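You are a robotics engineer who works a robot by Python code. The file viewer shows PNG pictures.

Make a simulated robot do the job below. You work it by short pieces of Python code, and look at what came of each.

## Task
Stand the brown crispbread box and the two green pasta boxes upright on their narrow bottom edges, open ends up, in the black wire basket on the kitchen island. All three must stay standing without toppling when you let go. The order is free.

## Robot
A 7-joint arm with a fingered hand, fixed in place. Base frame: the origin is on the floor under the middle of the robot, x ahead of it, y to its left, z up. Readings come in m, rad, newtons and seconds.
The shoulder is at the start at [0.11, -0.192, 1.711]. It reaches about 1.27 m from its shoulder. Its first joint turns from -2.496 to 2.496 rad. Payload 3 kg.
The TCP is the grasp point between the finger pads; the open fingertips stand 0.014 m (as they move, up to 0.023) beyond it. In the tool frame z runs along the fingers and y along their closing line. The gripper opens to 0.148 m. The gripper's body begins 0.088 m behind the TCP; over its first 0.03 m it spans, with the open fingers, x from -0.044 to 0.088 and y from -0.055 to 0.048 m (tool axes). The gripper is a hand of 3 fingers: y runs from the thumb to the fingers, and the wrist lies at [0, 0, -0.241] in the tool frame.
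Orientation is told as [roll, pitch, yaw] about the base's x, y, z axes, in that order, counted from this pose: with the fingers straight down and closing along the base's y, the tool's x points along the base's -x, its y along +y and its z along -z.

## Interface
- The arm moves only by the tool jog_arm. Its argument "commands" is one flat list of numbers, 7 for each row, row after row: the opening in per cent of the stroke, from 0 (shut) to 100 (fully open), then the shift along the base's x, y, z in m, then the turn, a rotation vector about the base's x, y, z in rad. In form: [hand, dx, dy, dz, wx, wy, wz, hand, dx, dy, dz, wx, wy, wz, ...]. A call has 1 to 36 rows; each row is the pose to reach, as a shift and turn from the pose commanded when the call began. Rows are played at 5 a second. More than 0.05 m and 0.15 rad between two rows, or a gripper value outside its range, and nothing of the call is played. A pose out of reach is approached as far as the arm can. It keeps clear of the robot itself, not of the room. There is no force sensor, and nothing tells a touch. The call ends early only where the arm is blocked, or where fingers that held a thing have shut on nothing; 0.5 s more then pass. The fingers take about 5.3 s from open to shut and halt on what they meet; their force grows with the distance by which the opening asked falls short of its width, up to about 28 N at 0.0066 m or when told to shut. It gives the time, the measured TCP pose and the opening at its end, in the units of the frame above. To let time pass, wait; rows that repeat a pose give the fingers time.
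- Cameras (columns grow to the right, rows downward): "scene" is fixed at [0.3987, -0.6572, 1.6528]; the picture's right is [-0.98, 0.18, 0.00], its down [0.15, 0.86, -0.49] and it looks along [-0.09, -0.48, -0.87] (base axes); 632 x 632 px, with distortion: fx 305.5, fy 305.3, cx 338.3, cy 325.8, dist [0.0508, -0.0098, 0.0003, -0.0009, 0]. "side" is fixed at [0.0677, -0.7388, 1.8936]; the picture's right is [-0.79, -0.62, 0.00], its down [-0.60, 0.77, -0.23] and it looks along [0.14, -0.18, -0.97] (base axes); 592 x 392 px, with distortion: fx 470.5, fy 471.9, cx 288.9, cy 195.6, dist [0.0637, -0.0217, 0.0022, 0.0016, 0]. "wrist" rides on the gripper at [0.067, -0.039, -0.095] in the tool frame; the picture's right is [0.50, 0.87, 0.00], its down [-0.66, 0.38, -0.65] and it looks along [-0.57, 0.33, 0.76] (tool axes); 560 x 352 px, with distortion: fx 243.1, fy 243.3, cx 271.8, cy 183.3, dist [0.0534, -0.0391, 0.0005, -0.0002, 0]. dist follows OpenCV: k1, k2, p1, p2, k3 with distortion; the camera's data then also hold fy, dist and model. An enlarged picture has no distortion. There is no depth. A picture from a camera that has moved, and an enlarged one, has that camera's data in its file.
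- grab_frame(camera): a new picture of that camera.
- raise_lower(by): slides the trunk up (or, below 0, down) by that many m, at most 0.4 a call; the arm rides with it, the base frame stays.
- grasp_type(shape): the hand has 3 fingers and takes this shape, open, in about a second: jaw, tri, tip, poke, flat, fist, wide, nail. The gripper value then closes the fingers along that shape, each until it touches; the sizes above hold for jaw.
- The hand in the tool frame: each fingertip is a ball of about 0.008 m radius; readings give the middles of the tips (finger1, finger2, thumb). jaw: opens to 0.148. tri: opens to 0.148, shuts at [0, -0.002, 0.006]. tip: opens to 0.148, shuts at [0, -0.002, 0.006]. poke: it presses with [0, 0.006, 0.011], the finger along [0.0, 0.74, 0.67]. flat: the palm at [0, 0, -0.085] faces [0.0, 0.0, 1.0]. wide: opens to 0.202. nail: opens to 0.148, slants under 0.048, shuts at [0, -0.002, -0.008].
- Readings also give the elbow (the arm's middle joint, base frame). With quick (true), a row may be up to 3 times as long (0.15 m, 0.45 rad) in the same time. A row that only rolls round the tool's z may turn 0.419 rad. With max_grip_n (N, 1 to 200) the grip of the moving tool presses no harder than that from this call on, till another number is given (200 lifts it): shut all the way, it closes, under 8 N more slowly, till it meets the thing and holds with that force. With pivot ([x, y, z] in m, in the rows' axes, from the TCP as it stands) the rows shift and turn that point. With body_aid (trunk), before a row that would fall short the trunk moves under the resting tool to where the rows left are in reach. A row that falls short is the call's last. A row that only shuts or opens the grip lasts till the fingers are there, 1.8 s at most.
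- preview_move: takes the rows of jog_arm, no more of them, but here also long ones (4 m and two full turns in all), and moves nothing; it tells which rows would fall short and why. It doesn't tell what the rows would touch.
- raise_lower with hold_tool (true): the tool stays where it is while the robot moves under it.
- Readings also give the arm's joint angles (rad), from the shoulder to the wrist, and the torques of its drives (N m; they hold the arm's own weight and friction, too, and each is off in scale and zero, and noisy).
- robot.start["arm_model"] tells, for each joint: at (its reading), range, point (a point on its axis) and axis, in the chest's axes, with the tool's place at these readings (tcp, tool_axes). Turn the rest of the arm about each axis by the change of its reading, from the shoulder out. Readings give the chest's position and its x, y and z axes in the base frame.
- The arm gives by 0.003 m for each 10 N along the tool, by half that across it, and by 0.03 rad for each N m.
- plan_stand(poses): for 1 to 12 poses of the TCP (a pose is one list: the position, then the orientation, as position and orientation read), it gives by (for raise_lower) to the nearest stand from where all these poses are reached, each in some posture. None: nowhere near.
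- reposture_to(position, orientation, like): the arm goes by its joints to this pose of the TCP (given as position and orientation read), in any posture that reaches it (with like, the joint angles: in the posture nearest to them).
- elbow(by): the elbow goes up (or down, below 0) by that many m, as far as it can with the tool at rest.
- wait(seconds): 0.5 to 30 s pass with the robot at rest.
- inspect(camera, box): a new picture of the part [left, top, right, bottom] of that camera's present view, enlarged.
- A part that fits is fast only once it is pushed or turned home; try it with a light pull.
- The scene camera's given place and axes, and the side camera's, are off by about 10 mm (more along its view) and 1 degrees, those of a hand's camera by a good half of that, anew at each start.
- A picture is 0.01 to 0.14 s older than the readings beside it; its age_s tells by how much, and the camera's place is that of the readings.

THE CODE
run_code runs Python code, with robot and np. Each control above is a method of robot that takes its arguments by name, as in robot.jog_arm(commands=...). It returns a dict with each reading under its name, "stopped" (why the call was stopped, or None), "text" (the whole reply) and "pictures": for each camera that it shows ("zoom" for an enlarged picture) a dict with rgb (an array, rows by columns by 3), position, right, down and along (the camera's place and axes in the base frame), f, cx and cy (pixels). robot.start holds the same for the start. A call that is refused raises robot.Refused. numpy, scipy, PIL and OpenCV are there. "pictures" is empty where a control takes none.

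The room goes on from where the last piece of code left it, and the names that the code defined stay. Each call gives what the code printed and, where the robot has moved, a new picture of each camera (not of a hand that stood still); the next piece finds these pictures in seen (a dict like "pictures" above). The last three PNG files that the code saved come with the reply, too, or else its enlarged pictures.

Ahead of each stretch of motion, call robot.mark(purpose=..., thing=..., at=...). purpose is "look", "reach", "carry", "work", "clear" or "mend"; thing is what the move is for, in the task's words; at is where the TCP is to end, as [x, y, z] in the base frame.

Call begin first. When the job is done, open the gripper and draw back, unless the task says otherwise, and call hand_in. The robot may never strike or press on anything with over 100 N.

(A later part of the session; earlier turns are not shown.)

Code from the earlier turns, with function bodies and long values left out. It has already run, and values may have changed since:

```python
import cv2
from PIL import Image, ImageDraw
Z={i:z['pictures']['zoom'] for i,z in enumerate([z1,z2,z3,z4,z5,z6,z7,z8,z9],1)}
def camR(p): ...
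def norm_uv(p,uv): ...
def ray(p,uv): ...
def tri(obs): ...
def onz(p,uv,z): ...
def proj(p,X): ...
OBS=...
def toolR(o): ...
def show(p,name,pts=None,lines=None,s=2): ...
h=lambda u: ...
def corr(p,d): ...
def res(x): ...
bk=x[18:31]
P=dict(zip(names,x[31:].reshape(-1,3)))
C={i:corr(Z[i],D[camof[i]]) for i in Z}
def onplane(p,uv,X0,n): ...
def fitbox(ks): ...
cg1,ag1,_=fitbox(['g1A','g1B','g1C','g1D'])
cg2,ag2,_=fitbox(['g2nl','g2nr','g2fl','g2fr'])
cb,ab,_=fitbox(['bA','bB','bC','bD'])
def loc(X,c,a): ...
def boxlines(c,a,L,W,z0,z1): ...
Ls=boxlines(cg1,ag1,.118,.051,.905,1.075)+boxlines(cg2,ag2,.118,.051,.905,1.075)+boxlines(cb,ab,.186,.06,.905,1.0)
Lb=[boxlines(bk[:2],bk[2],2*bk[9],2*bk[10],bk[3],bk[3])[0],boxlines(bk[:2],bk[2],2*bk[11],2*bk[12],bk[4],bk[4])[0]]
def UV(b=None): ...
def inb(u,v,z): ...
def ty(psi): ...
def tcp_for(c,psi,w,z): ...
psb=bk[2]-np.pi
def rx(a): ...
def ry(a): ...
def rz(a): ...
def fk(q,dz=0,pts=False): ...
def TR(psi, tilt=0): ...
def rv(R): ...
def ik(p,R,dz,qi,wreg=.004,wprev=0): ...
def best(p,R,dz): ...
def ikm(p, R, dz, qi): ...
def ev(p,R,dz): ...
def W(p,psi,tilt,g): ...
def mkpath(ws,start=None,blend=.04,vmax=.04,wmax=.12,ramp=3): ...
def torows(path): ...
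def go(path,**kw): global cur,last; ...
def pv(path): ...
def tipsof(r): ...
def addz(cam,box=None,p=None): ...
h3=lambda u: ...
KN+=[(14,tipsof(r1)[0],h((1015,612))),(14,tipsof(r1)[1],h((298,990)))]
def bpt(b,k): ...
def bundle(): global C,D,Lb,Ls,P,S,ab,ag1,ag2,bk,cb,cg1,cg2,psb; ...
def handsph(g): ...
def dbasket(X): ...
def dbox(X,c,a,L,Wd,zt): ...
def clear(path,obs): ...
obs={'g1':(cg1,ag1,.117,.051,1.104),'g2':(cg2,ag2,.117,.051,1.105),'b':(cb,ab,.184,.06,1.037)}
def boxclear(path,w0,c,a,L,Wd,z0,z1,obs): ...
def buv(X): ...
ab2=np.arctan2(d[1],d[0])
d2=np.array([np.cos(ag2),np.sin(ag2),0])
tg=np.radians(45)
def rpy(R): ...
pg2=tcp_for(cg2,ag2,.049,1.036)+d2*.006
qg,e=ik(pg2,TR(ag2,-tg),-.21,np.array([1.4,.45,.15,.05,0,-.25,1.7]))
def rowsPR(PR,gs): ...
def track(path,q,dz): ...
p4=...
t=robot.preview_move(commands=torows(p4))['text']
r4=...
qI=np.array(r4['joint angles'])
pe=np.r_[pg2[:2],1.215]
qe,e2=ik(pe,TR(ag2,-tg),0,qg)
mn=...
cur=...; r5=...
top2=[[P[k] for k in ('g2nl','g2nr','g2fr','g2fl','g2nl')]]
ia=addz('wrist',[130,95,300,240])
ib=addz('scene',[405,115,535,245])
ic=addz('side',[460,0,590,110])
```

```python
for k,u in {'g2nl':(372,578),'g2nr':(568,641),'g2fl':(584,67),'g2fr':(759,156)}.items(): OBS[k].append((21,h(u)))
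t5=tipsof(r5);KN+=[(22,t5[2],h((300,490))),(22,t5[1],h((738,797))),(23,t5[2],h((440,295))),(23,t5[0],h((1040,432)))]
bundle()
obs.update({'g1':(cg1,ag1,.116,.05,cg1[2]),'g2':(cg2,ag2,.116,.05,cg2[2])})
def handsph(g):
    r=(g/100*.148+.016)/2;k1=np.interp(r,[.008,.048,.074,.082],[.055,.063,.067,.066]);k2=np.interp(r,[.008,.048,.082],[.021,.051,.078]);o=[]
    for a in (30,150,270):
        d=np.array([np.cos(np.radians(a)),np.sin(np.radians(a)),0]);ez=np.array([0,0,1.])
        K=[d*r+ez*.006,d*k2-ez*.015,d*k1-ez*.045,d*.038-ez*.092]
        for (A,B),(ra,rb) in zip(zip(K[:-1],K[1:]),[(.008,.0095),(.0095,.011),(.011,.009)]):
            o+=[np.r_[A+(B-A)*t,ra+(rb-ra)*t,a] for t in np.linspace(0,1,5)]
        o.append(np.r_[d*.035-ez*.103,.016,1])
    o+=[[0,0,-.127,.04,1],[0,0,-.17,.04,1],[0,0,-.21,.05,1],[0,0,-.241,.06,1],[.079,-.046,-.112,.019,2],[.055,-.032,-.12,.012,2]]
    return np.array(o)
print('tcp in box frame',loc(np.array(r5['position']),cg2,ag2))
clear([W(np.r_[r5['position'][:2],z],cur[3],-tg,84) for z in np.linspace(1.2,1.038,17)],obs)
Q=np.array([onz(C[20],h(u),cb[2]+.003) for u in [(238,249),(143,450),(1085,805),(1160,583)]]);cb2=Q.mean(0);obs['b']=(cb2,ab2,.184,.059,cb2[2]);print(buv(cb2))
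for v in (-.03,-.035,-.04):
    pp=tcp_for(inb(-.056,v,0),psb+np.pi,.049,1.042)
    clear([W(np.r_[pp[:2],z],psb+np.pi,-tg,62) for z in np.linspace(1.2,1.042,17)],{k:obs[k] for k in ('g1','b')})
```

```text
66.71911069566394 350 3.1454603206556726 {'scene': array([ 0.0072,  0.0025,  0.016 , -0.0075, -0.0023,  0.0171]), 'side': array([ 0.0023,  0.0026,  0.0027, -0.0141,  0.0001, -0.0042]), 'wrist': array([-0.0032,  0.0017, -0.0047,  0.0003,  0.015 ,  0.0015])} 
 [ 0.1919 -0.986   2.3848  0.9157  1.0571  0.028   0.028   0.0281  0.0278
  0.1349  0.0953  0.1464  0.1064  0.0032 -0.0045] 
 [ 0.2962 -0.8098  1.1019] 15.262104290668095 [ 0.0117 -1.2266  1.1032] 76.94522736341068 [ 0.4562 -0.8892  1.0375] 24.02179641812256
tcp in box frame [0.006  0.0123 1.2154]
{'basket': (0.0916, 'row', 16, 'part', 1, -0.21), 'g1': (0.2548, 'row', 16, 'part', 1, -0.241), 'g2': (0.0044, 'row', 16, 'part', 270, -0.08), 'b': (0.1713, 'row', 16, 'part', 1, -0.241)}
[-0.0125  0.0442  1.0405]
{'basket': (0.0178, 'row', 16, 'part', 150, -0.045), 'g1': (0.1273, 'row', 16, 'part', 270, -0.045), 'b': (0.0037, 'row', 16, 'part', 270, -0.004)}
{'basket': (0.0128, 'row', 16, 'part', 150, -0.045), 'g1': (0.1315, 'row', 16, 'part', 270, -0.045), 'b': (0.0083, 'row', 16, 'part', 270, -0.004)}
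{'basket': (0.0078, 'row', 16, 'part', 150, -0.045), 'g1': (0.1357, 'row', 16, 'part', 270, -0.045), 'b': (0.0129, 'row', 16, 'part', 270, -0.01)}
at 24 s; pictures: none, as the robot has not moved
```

```python
pg2=tcp_for(cg2,ag2,.048,1.037)+d2*.007
robot.mark(purpose='reach',thing='far green pasta box',at=[float(v) for v in pg2])
r6=robot.raise_lower(by=-0.178);print(r6['text']);cur[2]-=.178
top2=[[P[k] for k in ('g2nl','g2nr','g2fr','g2fl','g2nl')]]
ib=addz('scene',[390,175,500,285]);show(C[ib],'b.png',tipsof(r6),top2)
ia=addz('wrist',p=robot.grab_frame(camera='wrist')['pictures']['wrist']);show(C[ia],'a.png',None,top2+Ls[6:12]);print(ib,ia)
```

```text
clock: 27.1
position: [0.0022, -1.2174, 1.0394]
orientation: [0.006, 0.787, 1.336]
gripper_width: 0.1229
shape: jaw
fingertips: [[0.0618, 0.0349, 0.0057], [-0.0602, 0.035, 0.0065], [0.0006, -0.0699, 0.0069]]
joint angles: [1.433, 0.459, 0.141, 0.054, -0.045, -0.271, 1.709]
joint torques: [0.35, 28.65, 0.41, 5.61, 0.12, 1.34, 0.24]
elbow: [0.0892, -0.7568, 1.2664]
trunk travel left (down, up): [-0.65, 0.24]
chest position: [-0.0004, -0.0051, 1.4503]
chest axes: [[1.0, 0.0, 0.0], [0.0, 1.0, 0.0037], [0.0, -0.0037, 1.0]]
24 25
at 27 s; pictures: scene, wrist, side, b.png, a.png
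```

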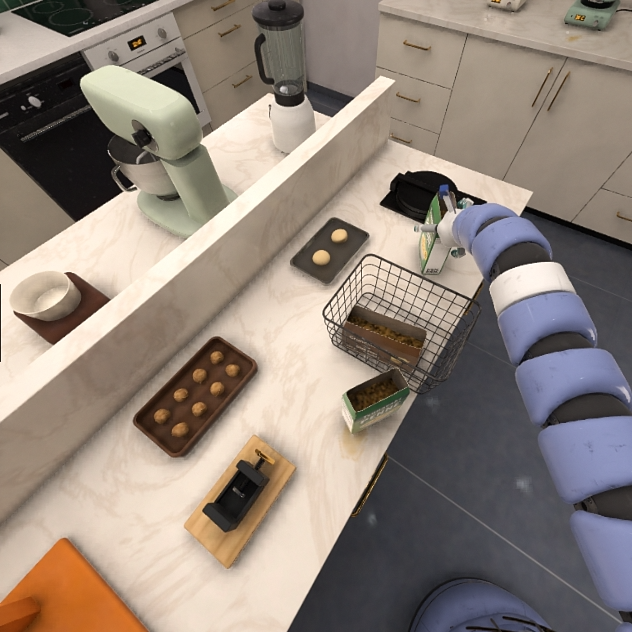

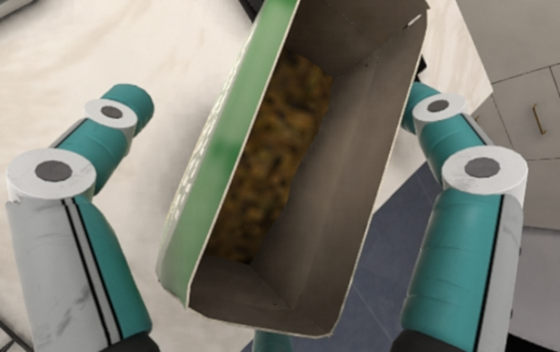

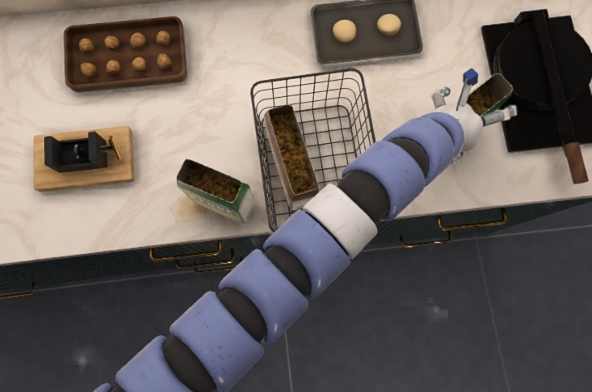

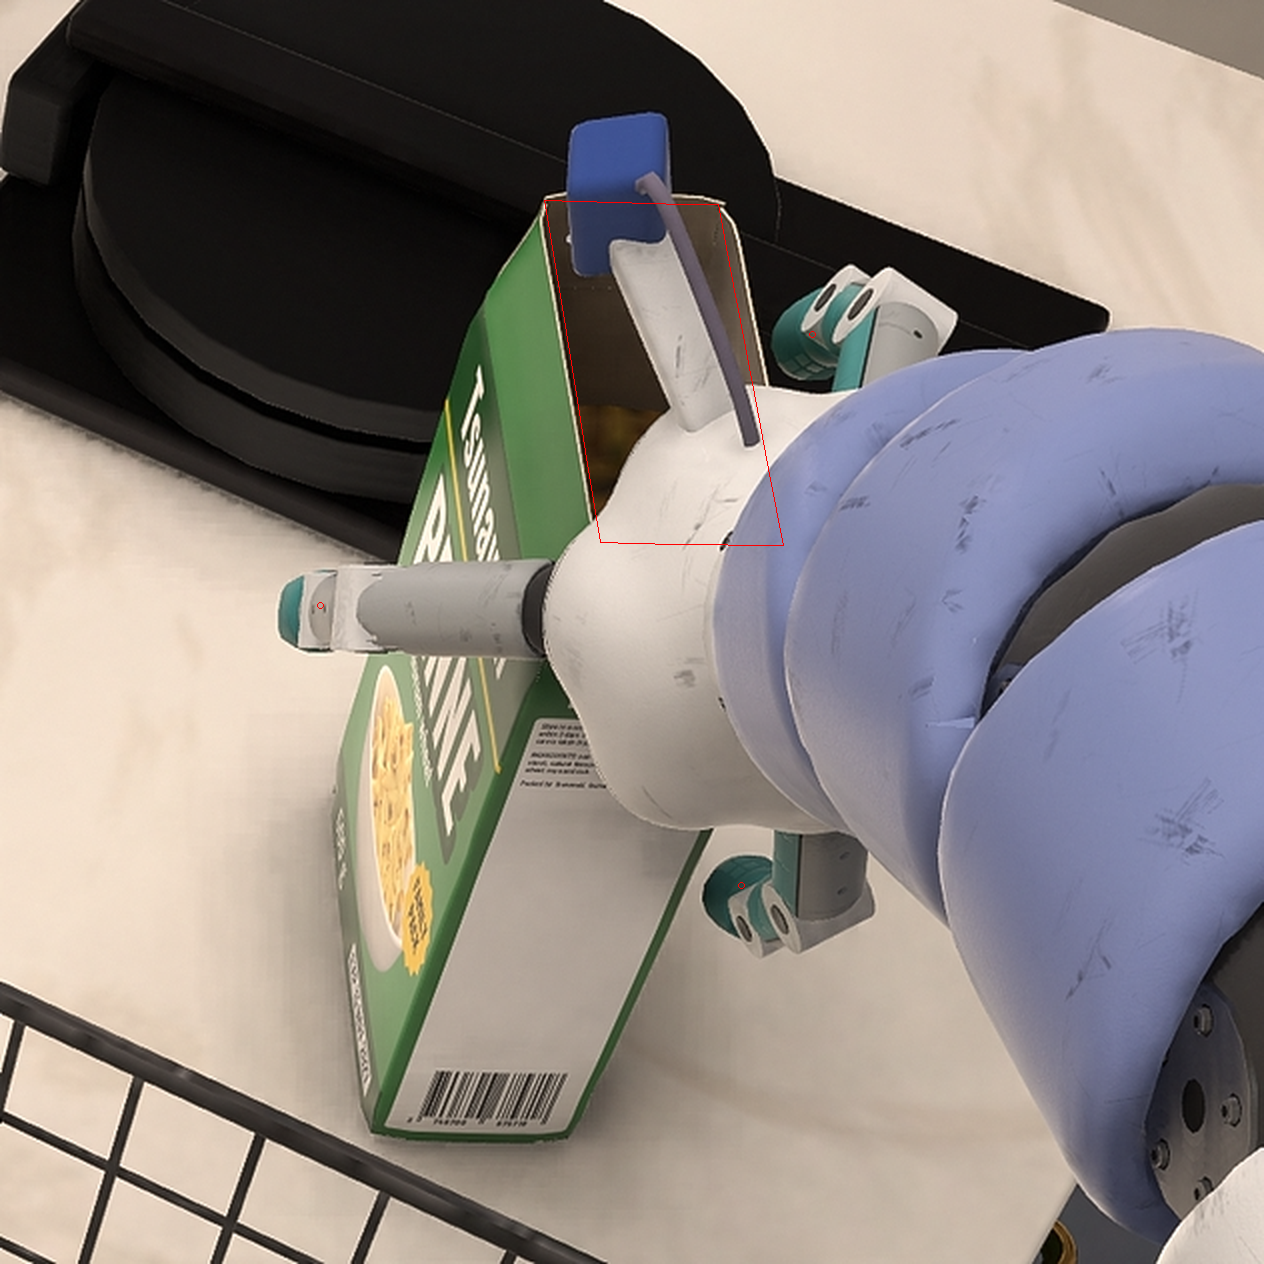

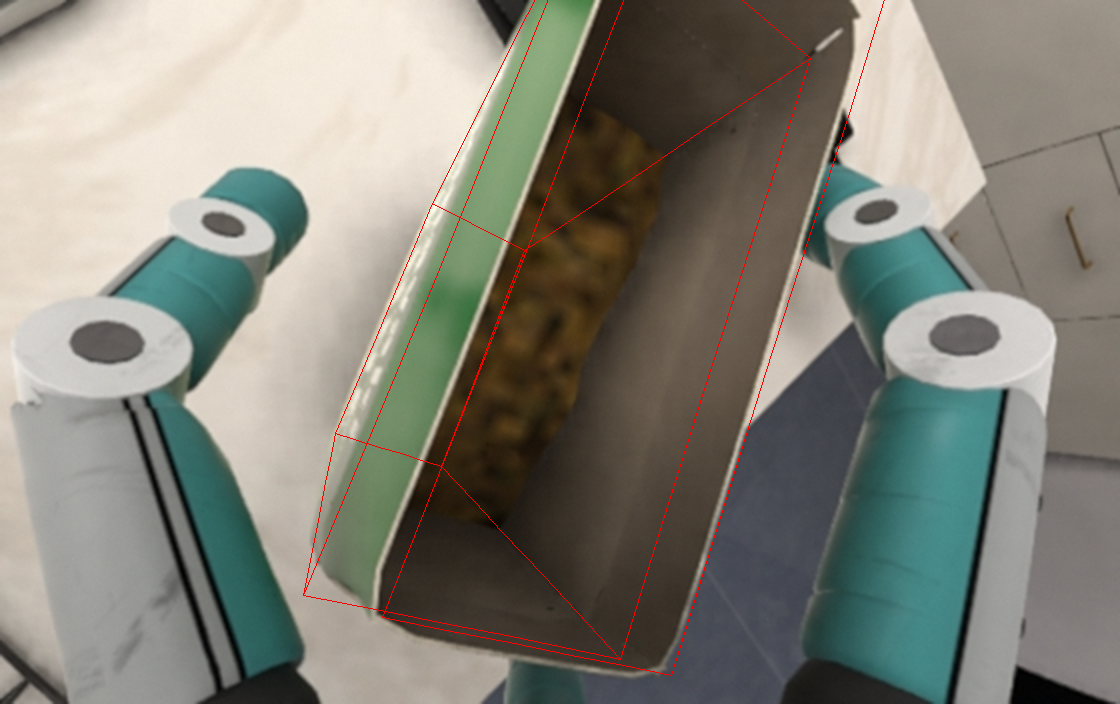

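```python
cur=W(r6['position'],cur[3],-tg,84)
pg2=cur[:3]-ty(cur[3])*.0015+[0,0,-.002]
robot.mark(purpose='reach',thing='far green pasta box',at=[float(v) for v in pg2])
r7=go(np.array([W(pg2,ag2,-tg,76),W(pg2,ag2,-tg,0),W(pg2,ag2,-tg,0)]))
ib=addz('scene',[390,175,500,285]);show(C[ib],'b.png',tipsof(r7),top2)
ia=addz('wrist',p=robot.grab_frame(camera='wrist')['pictures']['wrist']);show(C[ia],'a.png',None,top2+Ls[6:12]);print(ib,ia)
```

```text
clock: 30.5
position: [0.0016, -1.217, 1.0359]
orientation: [0.008, 0.787, 1.346]
gripper_width: 0.0597
shape: jaw
fingertips: [[0.0174, 0.0199, 0.0016], [-0.018, 0.0194, 0.0019], [-0.0001, -0.0444, 0.0059]]
joint angles: [1.435, 0.456, 0.14, 0.056, -0.04, -0.272, 1.698]
joint torques: [-1.99, 25.61, -1.98, 8.57, 0.49, 1.37, 0.37]
elbow: [0.0888, -0.7583, 1.2653]
joints allow a turn about the tool's z of: [1.222, -4.887]
trunk travel left (down, up): [-0.65, 0.24]
chest position: [-0.0006, -0.0051, 1.4503]
chest axes: [[1.0, -0.0001, 0.0002], [0.0001, 1.0, 0.0036], [-0.0002, -0.0036, 1.0]]
stopped None err [-0.0021  0.0007 -0.0015] [-0.0003  0.0059 -0.0026]
26 27
at 31 s; pictures: scene, wrist, side, b.png, a.png
```

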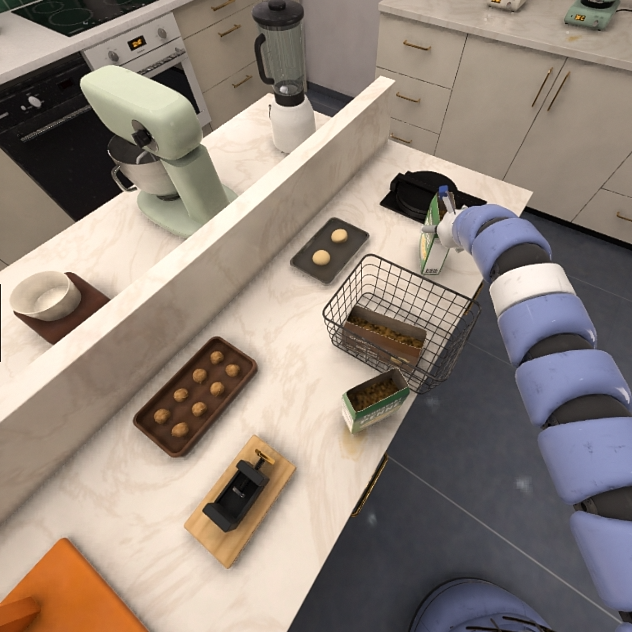

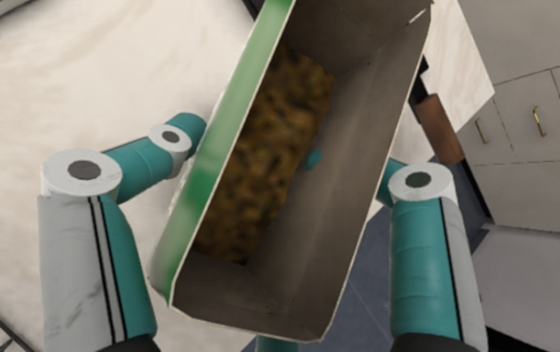

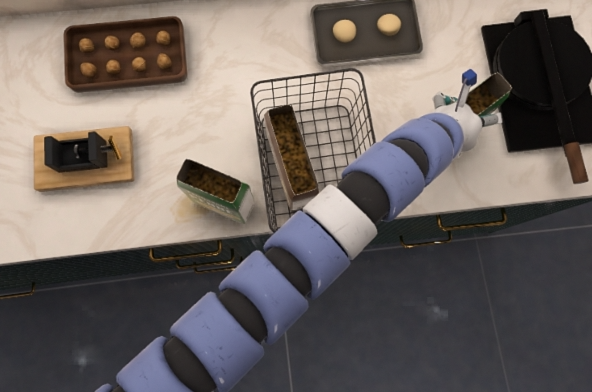

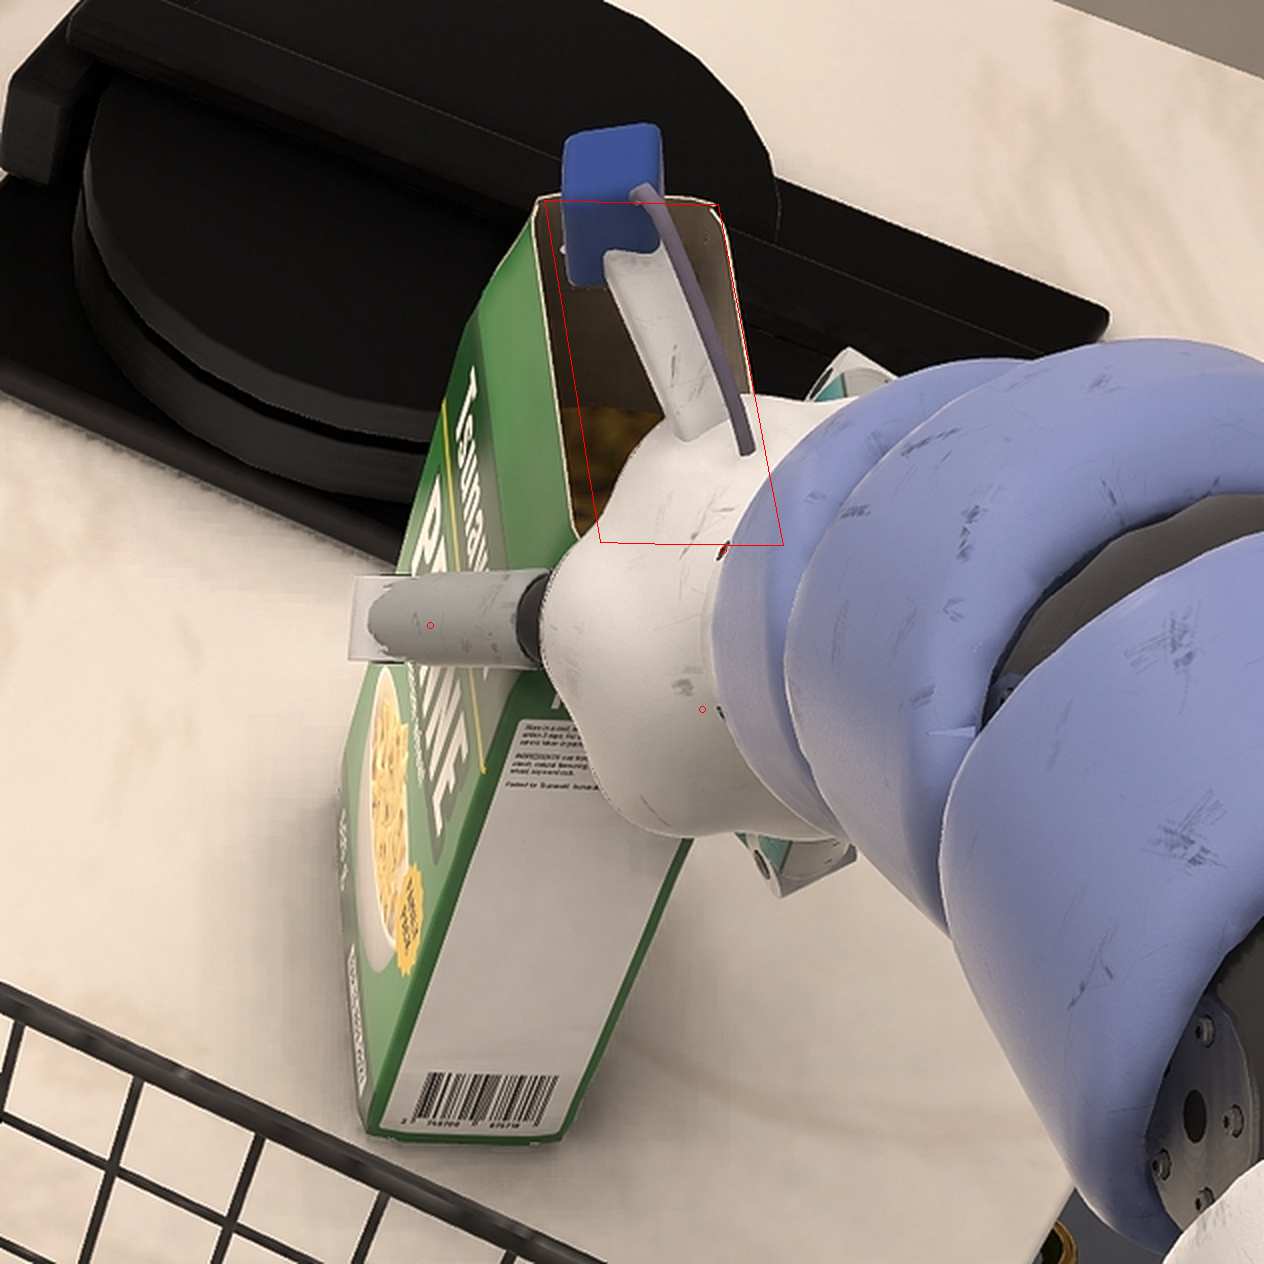

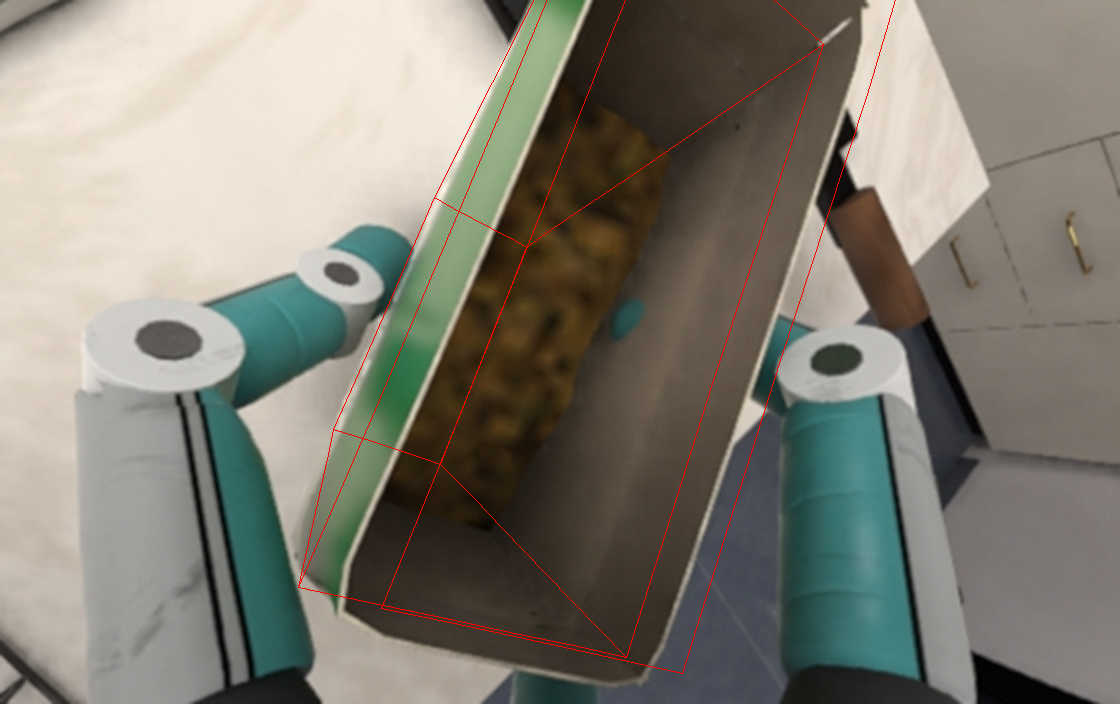

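```python
wg0=Z[27]['rgb'].copy()
pp2=tcp_for(inb(-.057,-.036,0),psb+np.pi,.056,1.04)
robot.mark(purpose='carry',thing='far green pasta box',at=[float(v) for v in pp2])
b=cur[:3].copy()
r8=go(np.array([W(b+[0,0,z]+d2*z*.2,ag2,-tg,0) for z in (.003,.008,.013,.016)]))
wg1=robot.grab_frame(camera='wrist')['pictures']['wrist']['rgb']
def cmpimg(a,b,name):
    g=lambda x:cv2.cvtColor(x,cv2.COLOR_RGB2GRAY)
    Image.fromarray(np.dstack([g(a),g(b),g(b)])).resize((1120,704),Image.LANCZOS).save(name)
cmpimg(wg0,wg1,'a.png')
ib=addz('scene',[390,175,500,285]);show(C[ib],'b.png',tipsof(r8),top2)
```

```text
clock: 32.0
position: [0.0031, -1.2123, 1.0515]
orientation: [0.004, 0.785, 1.348]
gripper_width: 0.0609
shape: jaw
fingertips: [[0.0163, 0.0187, 0.0019], [-0.0199, 0.0169, 0.0028], [-0.0005, -0.046, 0.0062]]
joint angles: [1.424, 0.44, 0.15, 0.093, -0.012, -0.307, 1.688]
joint torques: [0.54, 40.17, 1.86, 19.85, -0.12, 5.59, 0.34]
elbow: [0.0891, -0.7502, 1.2547]
joints allow a turn about the tool's z of: [1.222, -5.061]
trunk travel left (down, up): [-0.65, 0.24]
chest position: [-0.0003, -0.0061, 1.45]
chest axes: [[1.0, 0.0, 0.0], [0.0, 1.0, 0.0043], [0.0, -0.0043, 1.0]]
stopped None err [-0.0013  0.0023 -0.0019] [0.001  0.0027 0.0022]
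at 32 s; pictures: scene, wrist, side, a.png, b.png
```

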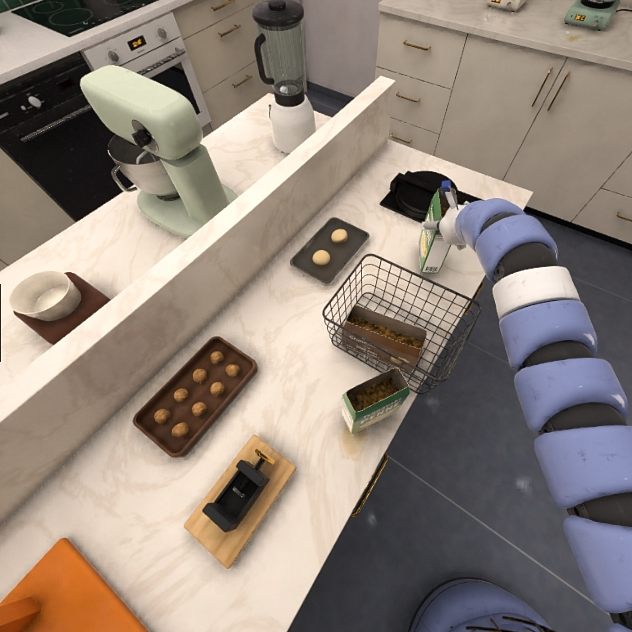

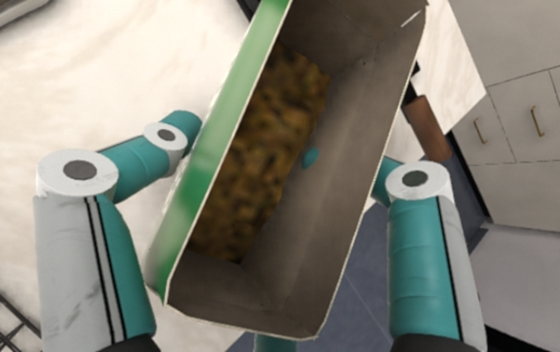

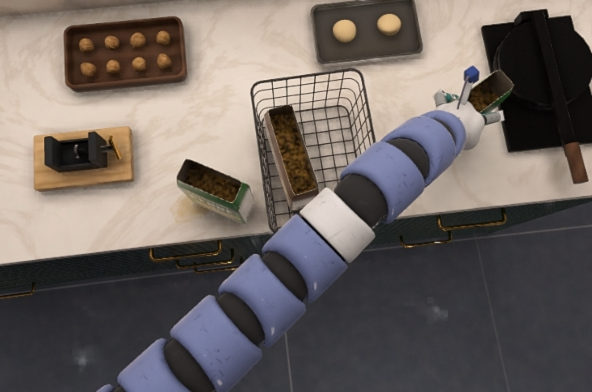

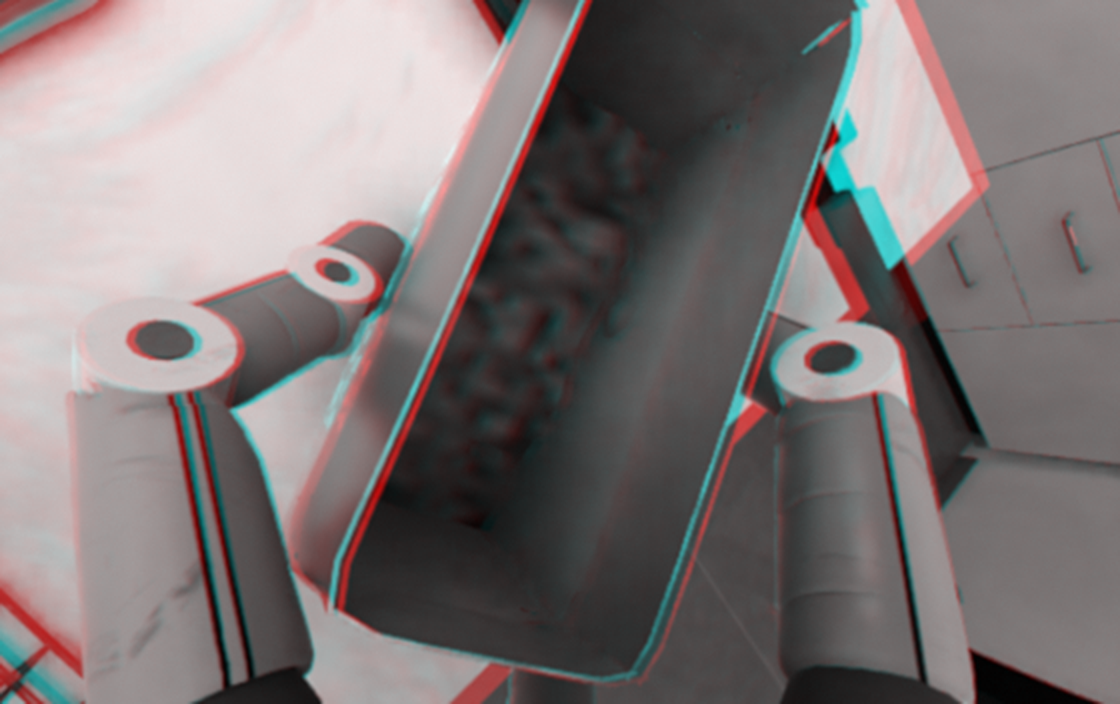

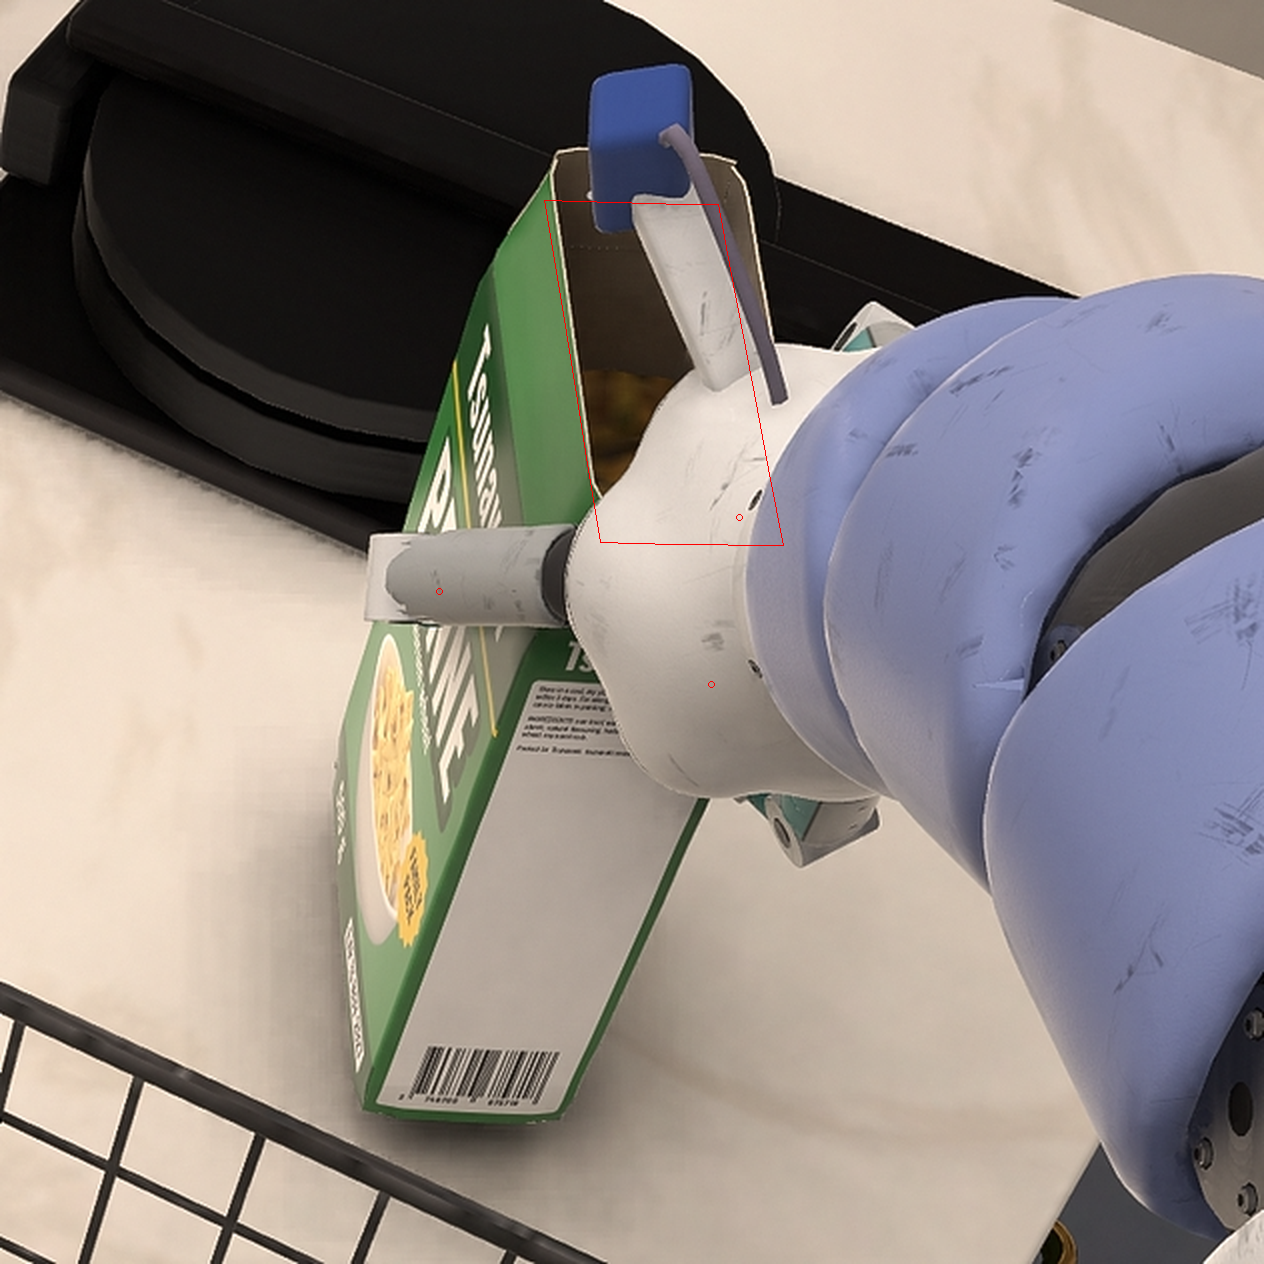

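```python
r9=robot.wait(seconds=1.5);print(r9['text'])
wg2=robot.grab_frame(camera='wrist')['pictures']['wrist']['rgb'];cmpimg(wg1,wg2,'a.png')
```

```text
clock: 33.5
position: [0.0032, -1.2122, 1.0516]
orientation: [0.0, 0.781, 1.342]
gripper_width: 0.0607
shape: jaw
fingertips: [[0.0167, 0.0181, 0.004], [-0.0199, 0.0169, 0.0028], [-0.0005, -0.046, 0.0062]]
joint angles: [1.426, 0.44, 0.148, 0.094, -0.009, -0.307, 1.686]
joint torques: [0.21, 40.47, 1.66, 20.7, 0.06, 5.25, 0.35]
elbow: [0.0891, -0.7502, 1.2547]
trunk travel left (down, up): [-0.65, 0.24]
chest position: [-0.0004, -0.0061, 1.45]
chest axes: [[1.0, 0.0, 0.0], [0.0, 1.0, 0.0043], [0.0, -0.0043, 1.0]]
at 33 s; pictures: scene, wrist, side, a.png
```

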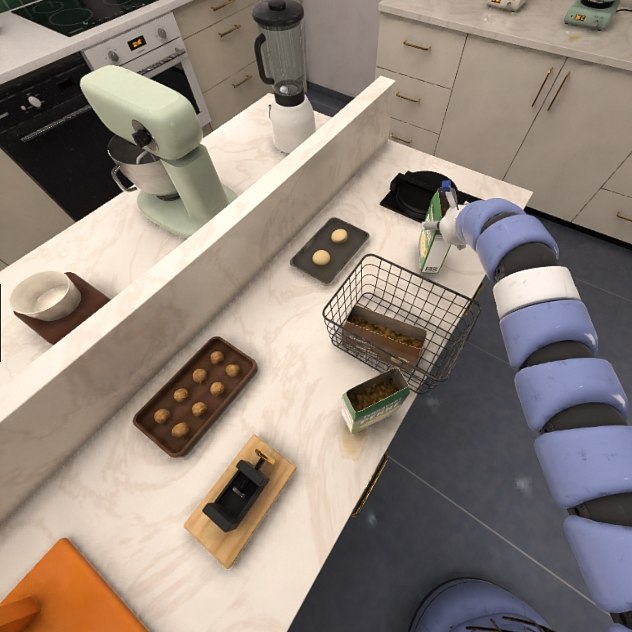

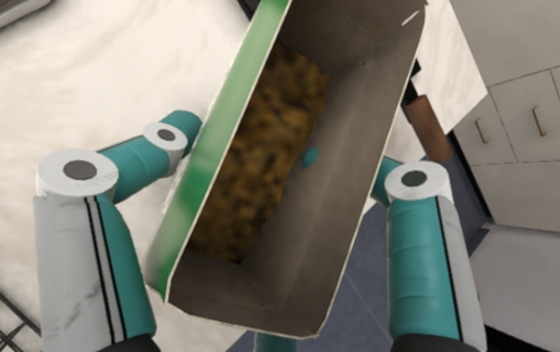

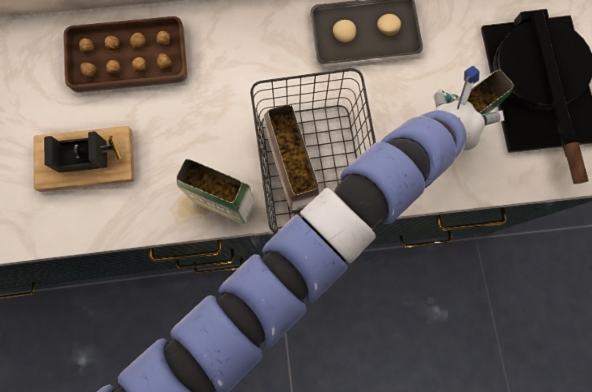

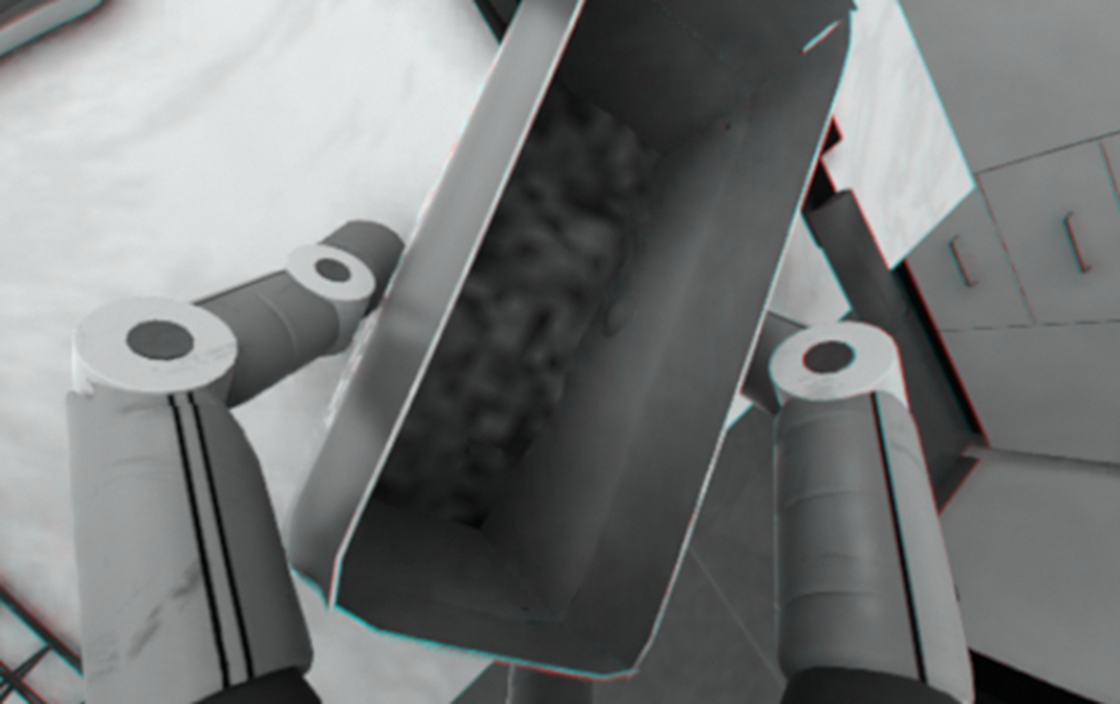

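```python
robot.mark(purpose='carry',thing='far green pasta box',at=[float(v) for v in pp2])
r10=robot.raise_lower(by=0.175);print(r10['text'])
cur=W(r10['position'],ag2,-tg,0)
wg3=robot.grab_frame(camera='wrist')['pictures']['wrist']['rgb'];cmpimg(wg2,wg3,'a.png')
ib=addz('scene',[410,110,540,240]);show(C[ib],'b.png',tipsof(r10),boxlines(cg2+(cur[:3]-r7['position'])-ty(ag2)*.004,ag2,.116,.049,cur[2]-.124,cur[2]+.043));print(ib)
```

```text
clock: 36.5
position: [0.0047, -1.2137, 1.2263]
orientation: [0.0, 0.781, 1.342]
gripper_width: 0.0607
shape: jaw
fingertips: [[0.0167, 0.0181, 0.004], [-0.0199, 0.0169, 0.0028], [-0.0005, -0.046, 0.0062]]
joint angles: [1.412, 0.442, 0.159, 0.094, 0.0, -0.309, 1.681]
joint torques: [0.01, 42.5, 1.76, 17.64, 0.05, 5.9, 0.28]
elbow: [0.0876, -0.7527, 1.4324]
trunk travel left (down, up): [-0.825, 0.065]
chest position: [0.0, -0.0078, 1.6231]
chest axes: [[1.0, 0.0, -0.0001], [0.0, 1.0, 0.0044], [0.0001, -0.0044, 1.0]]
29
at 37 s; pictures: scene, wrist, side, a.png, b.png
```

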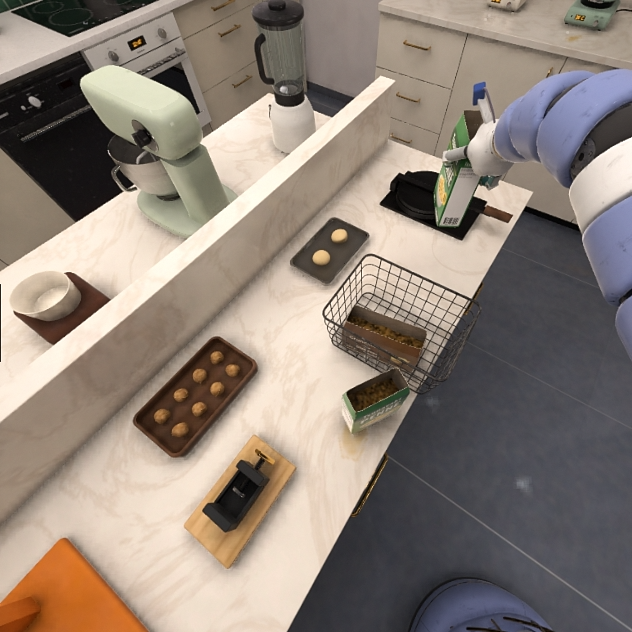

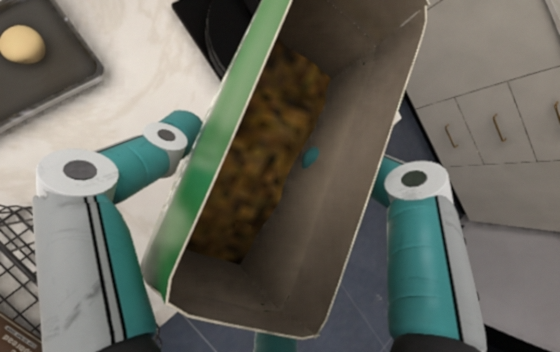

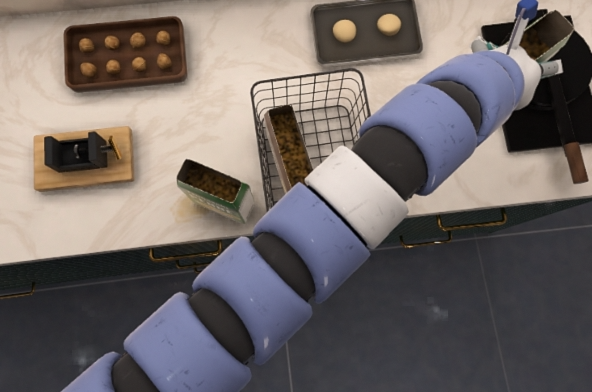

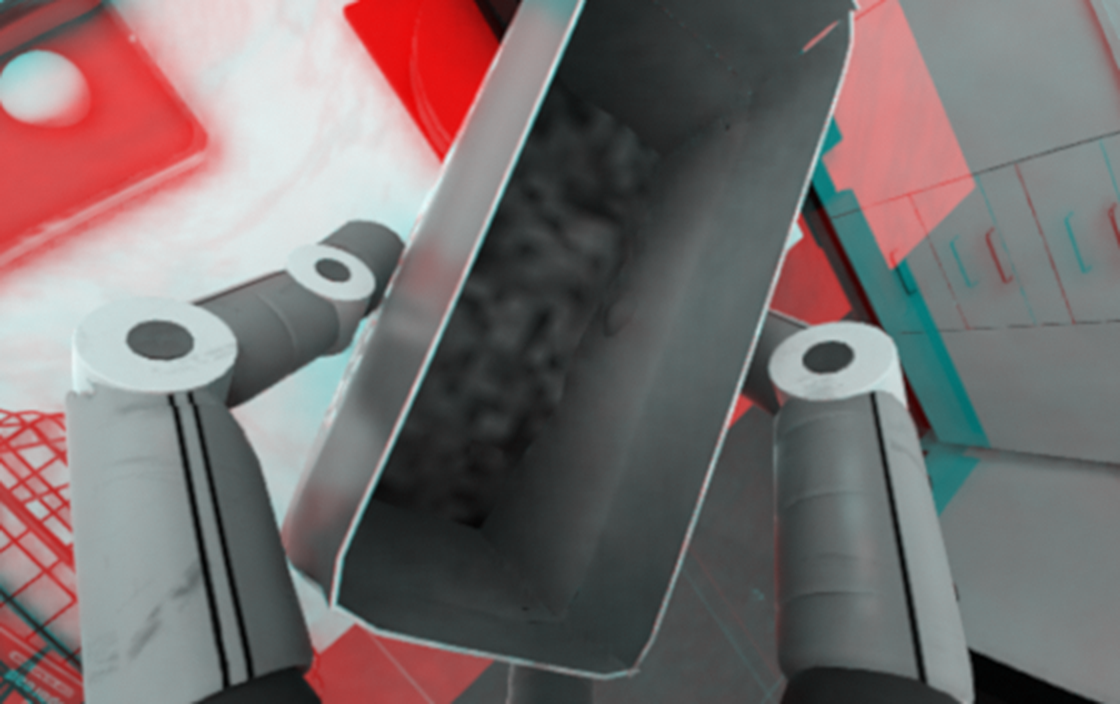

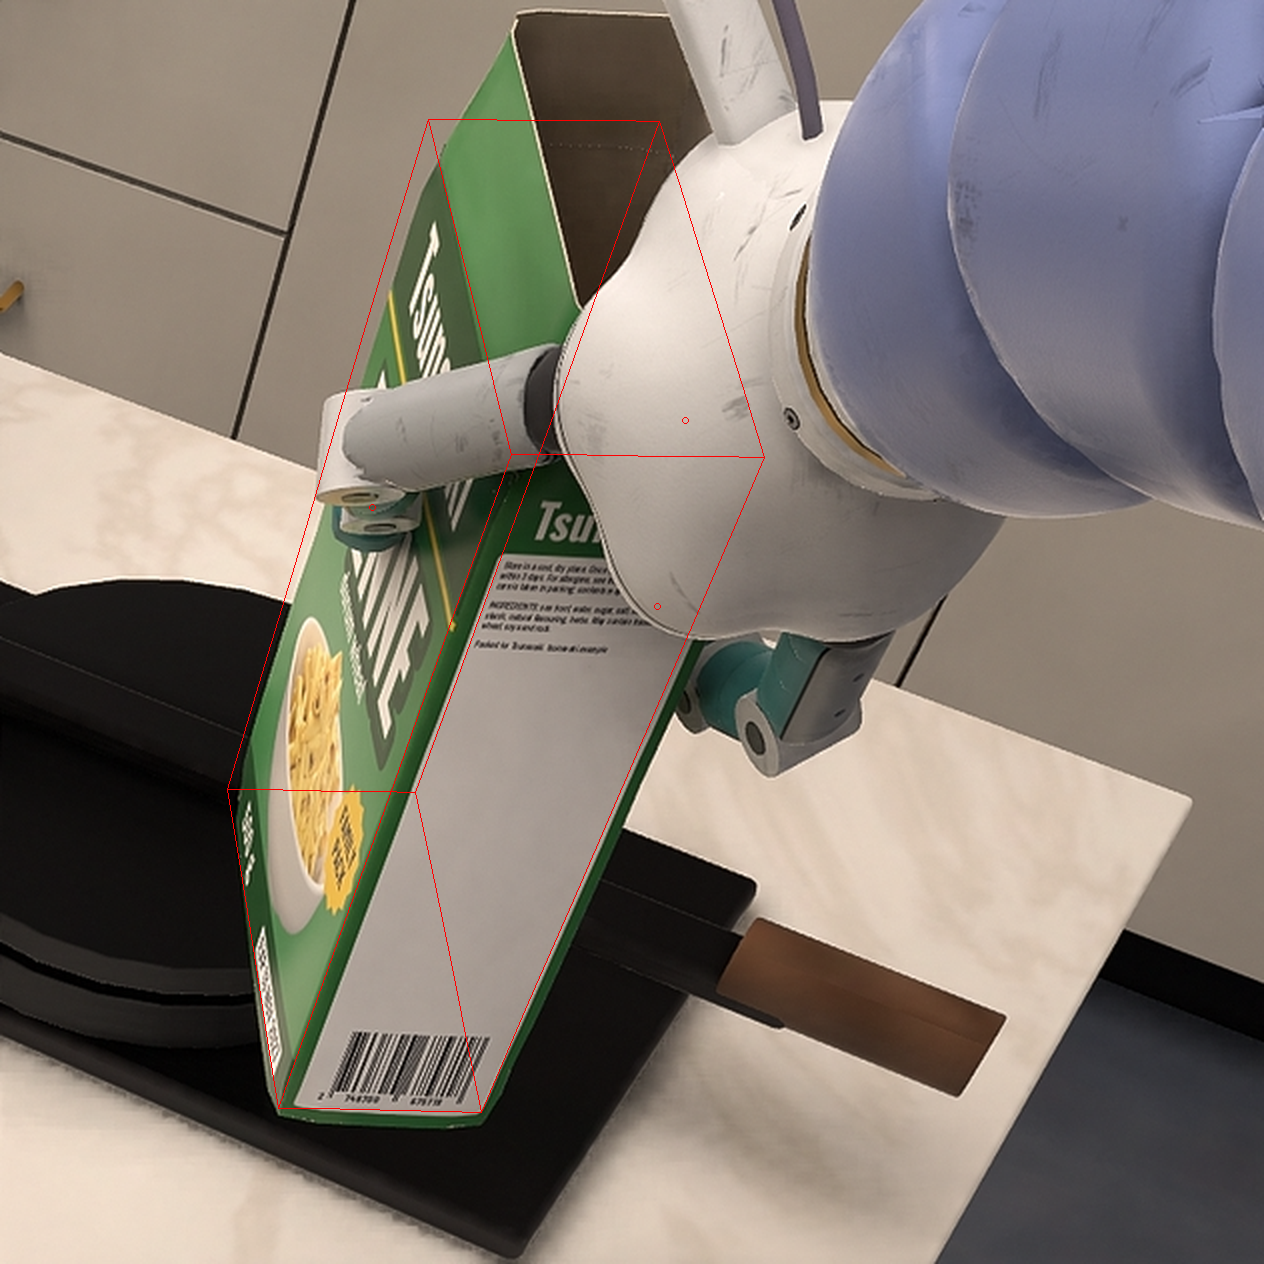

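```python
ps2=bk[2]+np.radians(1.0)
def dvec(psi): return np.array([np.cos(psi),np.sin(psi),0])
pp2=inb(-.064,-.035,1.041)+ty(ps2)*.0142+dvec(ps2)*.007
p5=mkpath([W([pp2[0],pp2[1],1.222],ps2,-tg,0),W([pp2[0],pp2[1],1.10],ps2,-tg,0)],blend=.04,vmax=.022,wmax=.07,ramp=4)
cbox=cur[:3]-ty(cur[3])*.0142-dvec(cur[3])*.007
o2={k:obs[k] for k in ('g1','b')}
boxclear(p5,cur,cbox,ag2-np.radians(1),.116,.05,cur[2]-.127,cur[2]+.06,o2)
pc=p5.copy();pc[:,5]=50;clear(pc,o2)
t=robot.preview_move(commands=torows(np.r_[p5,[W(pp2,ps2,-tg,0)]]))['text'];print(len(p5),t)
if 'every row' in t:
    robot.mark(purpose='carry',thing='far green pasta box',at=[float(v) for v in pp2])
    r11=go(p5)
    wg4=robot.grab_frame(camera='wrist')['pictures']['wrist']['rgb'];cmpimg(wg3,wg4,'a.png')
    ib=addz('scene',[315,220,465,370]);show(C[ib],'b.png',tipsof(r11),Lb+boxlines(inb(-.064,-.035,0),bk[2],.116,.049,cur[2]-.126,cur[2]+.041));print(ib)
    ic=addz('side',[260,50,420,190]);show(C[ic],'c.png',tipsof(r11),Lb+boxlines(inb(-.064,-.035,0),bk[2],.116,.049,cur[2]-.126,cur[2]+.041));print(ic)
```

```text
box {'basket': (0.0145, 22.75), 'g1': (0.1589, 17.75), 'b': (0.0232, 22.75)}
{'basket': (0.0249, 'row', 23, 'part', 150, 0.006), 'g1': (0.1458, 'row', 23, 'part', 270, -0.045), 'b': (0.0552, 'row', 23, 'part', 270, 0.006)}
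24 every row is in reach
fingertips at the last pose, as now bent (base frame): [[0.197, -1.084, 1.051], [0.178, -1.065, 1.025], [0.233, -1.03, 1.037]]
clock: 41.8
position: [0.1991, -1.0603, 1.099]
orientation: [0.007, 0.787, 2.407]
gripper_width: 0.0606
shape: jaw
fingertips: [[0.016, 0.0188, 0.0027], [-0.0199, 0.0169, 0.0028], [-0.0005, -0.046, 0.0062]]
joint angles: [1.691, 0.278, 0.005, 0.262, 0.634, -0.463, 0.654]
joint torques: [0.23, 34.79, -2.4, 17.49, 2.52, 3.28, 0.28]
elbow: [0.0488, -0.6582, 1.2646]
joints allow a turn about the tool's z of: [2.269, -3.491]
trunk travel left (down, up): [-0.825, 0.065]
chest position: [0.0, -0.0056, 1.623]
chest axes: [[1.0, 0.0, 0.0], [0.0, 1.0, 0.0038], [0.0, -0.0038, 1.0]]
stopped None err [-0.0005  0.0009 -0.001 ] [-0.0047  0.0021 -0.0002]
30
31
at 42 s; pictures: scene, wrist, side, a.png, b.png, c.png
```

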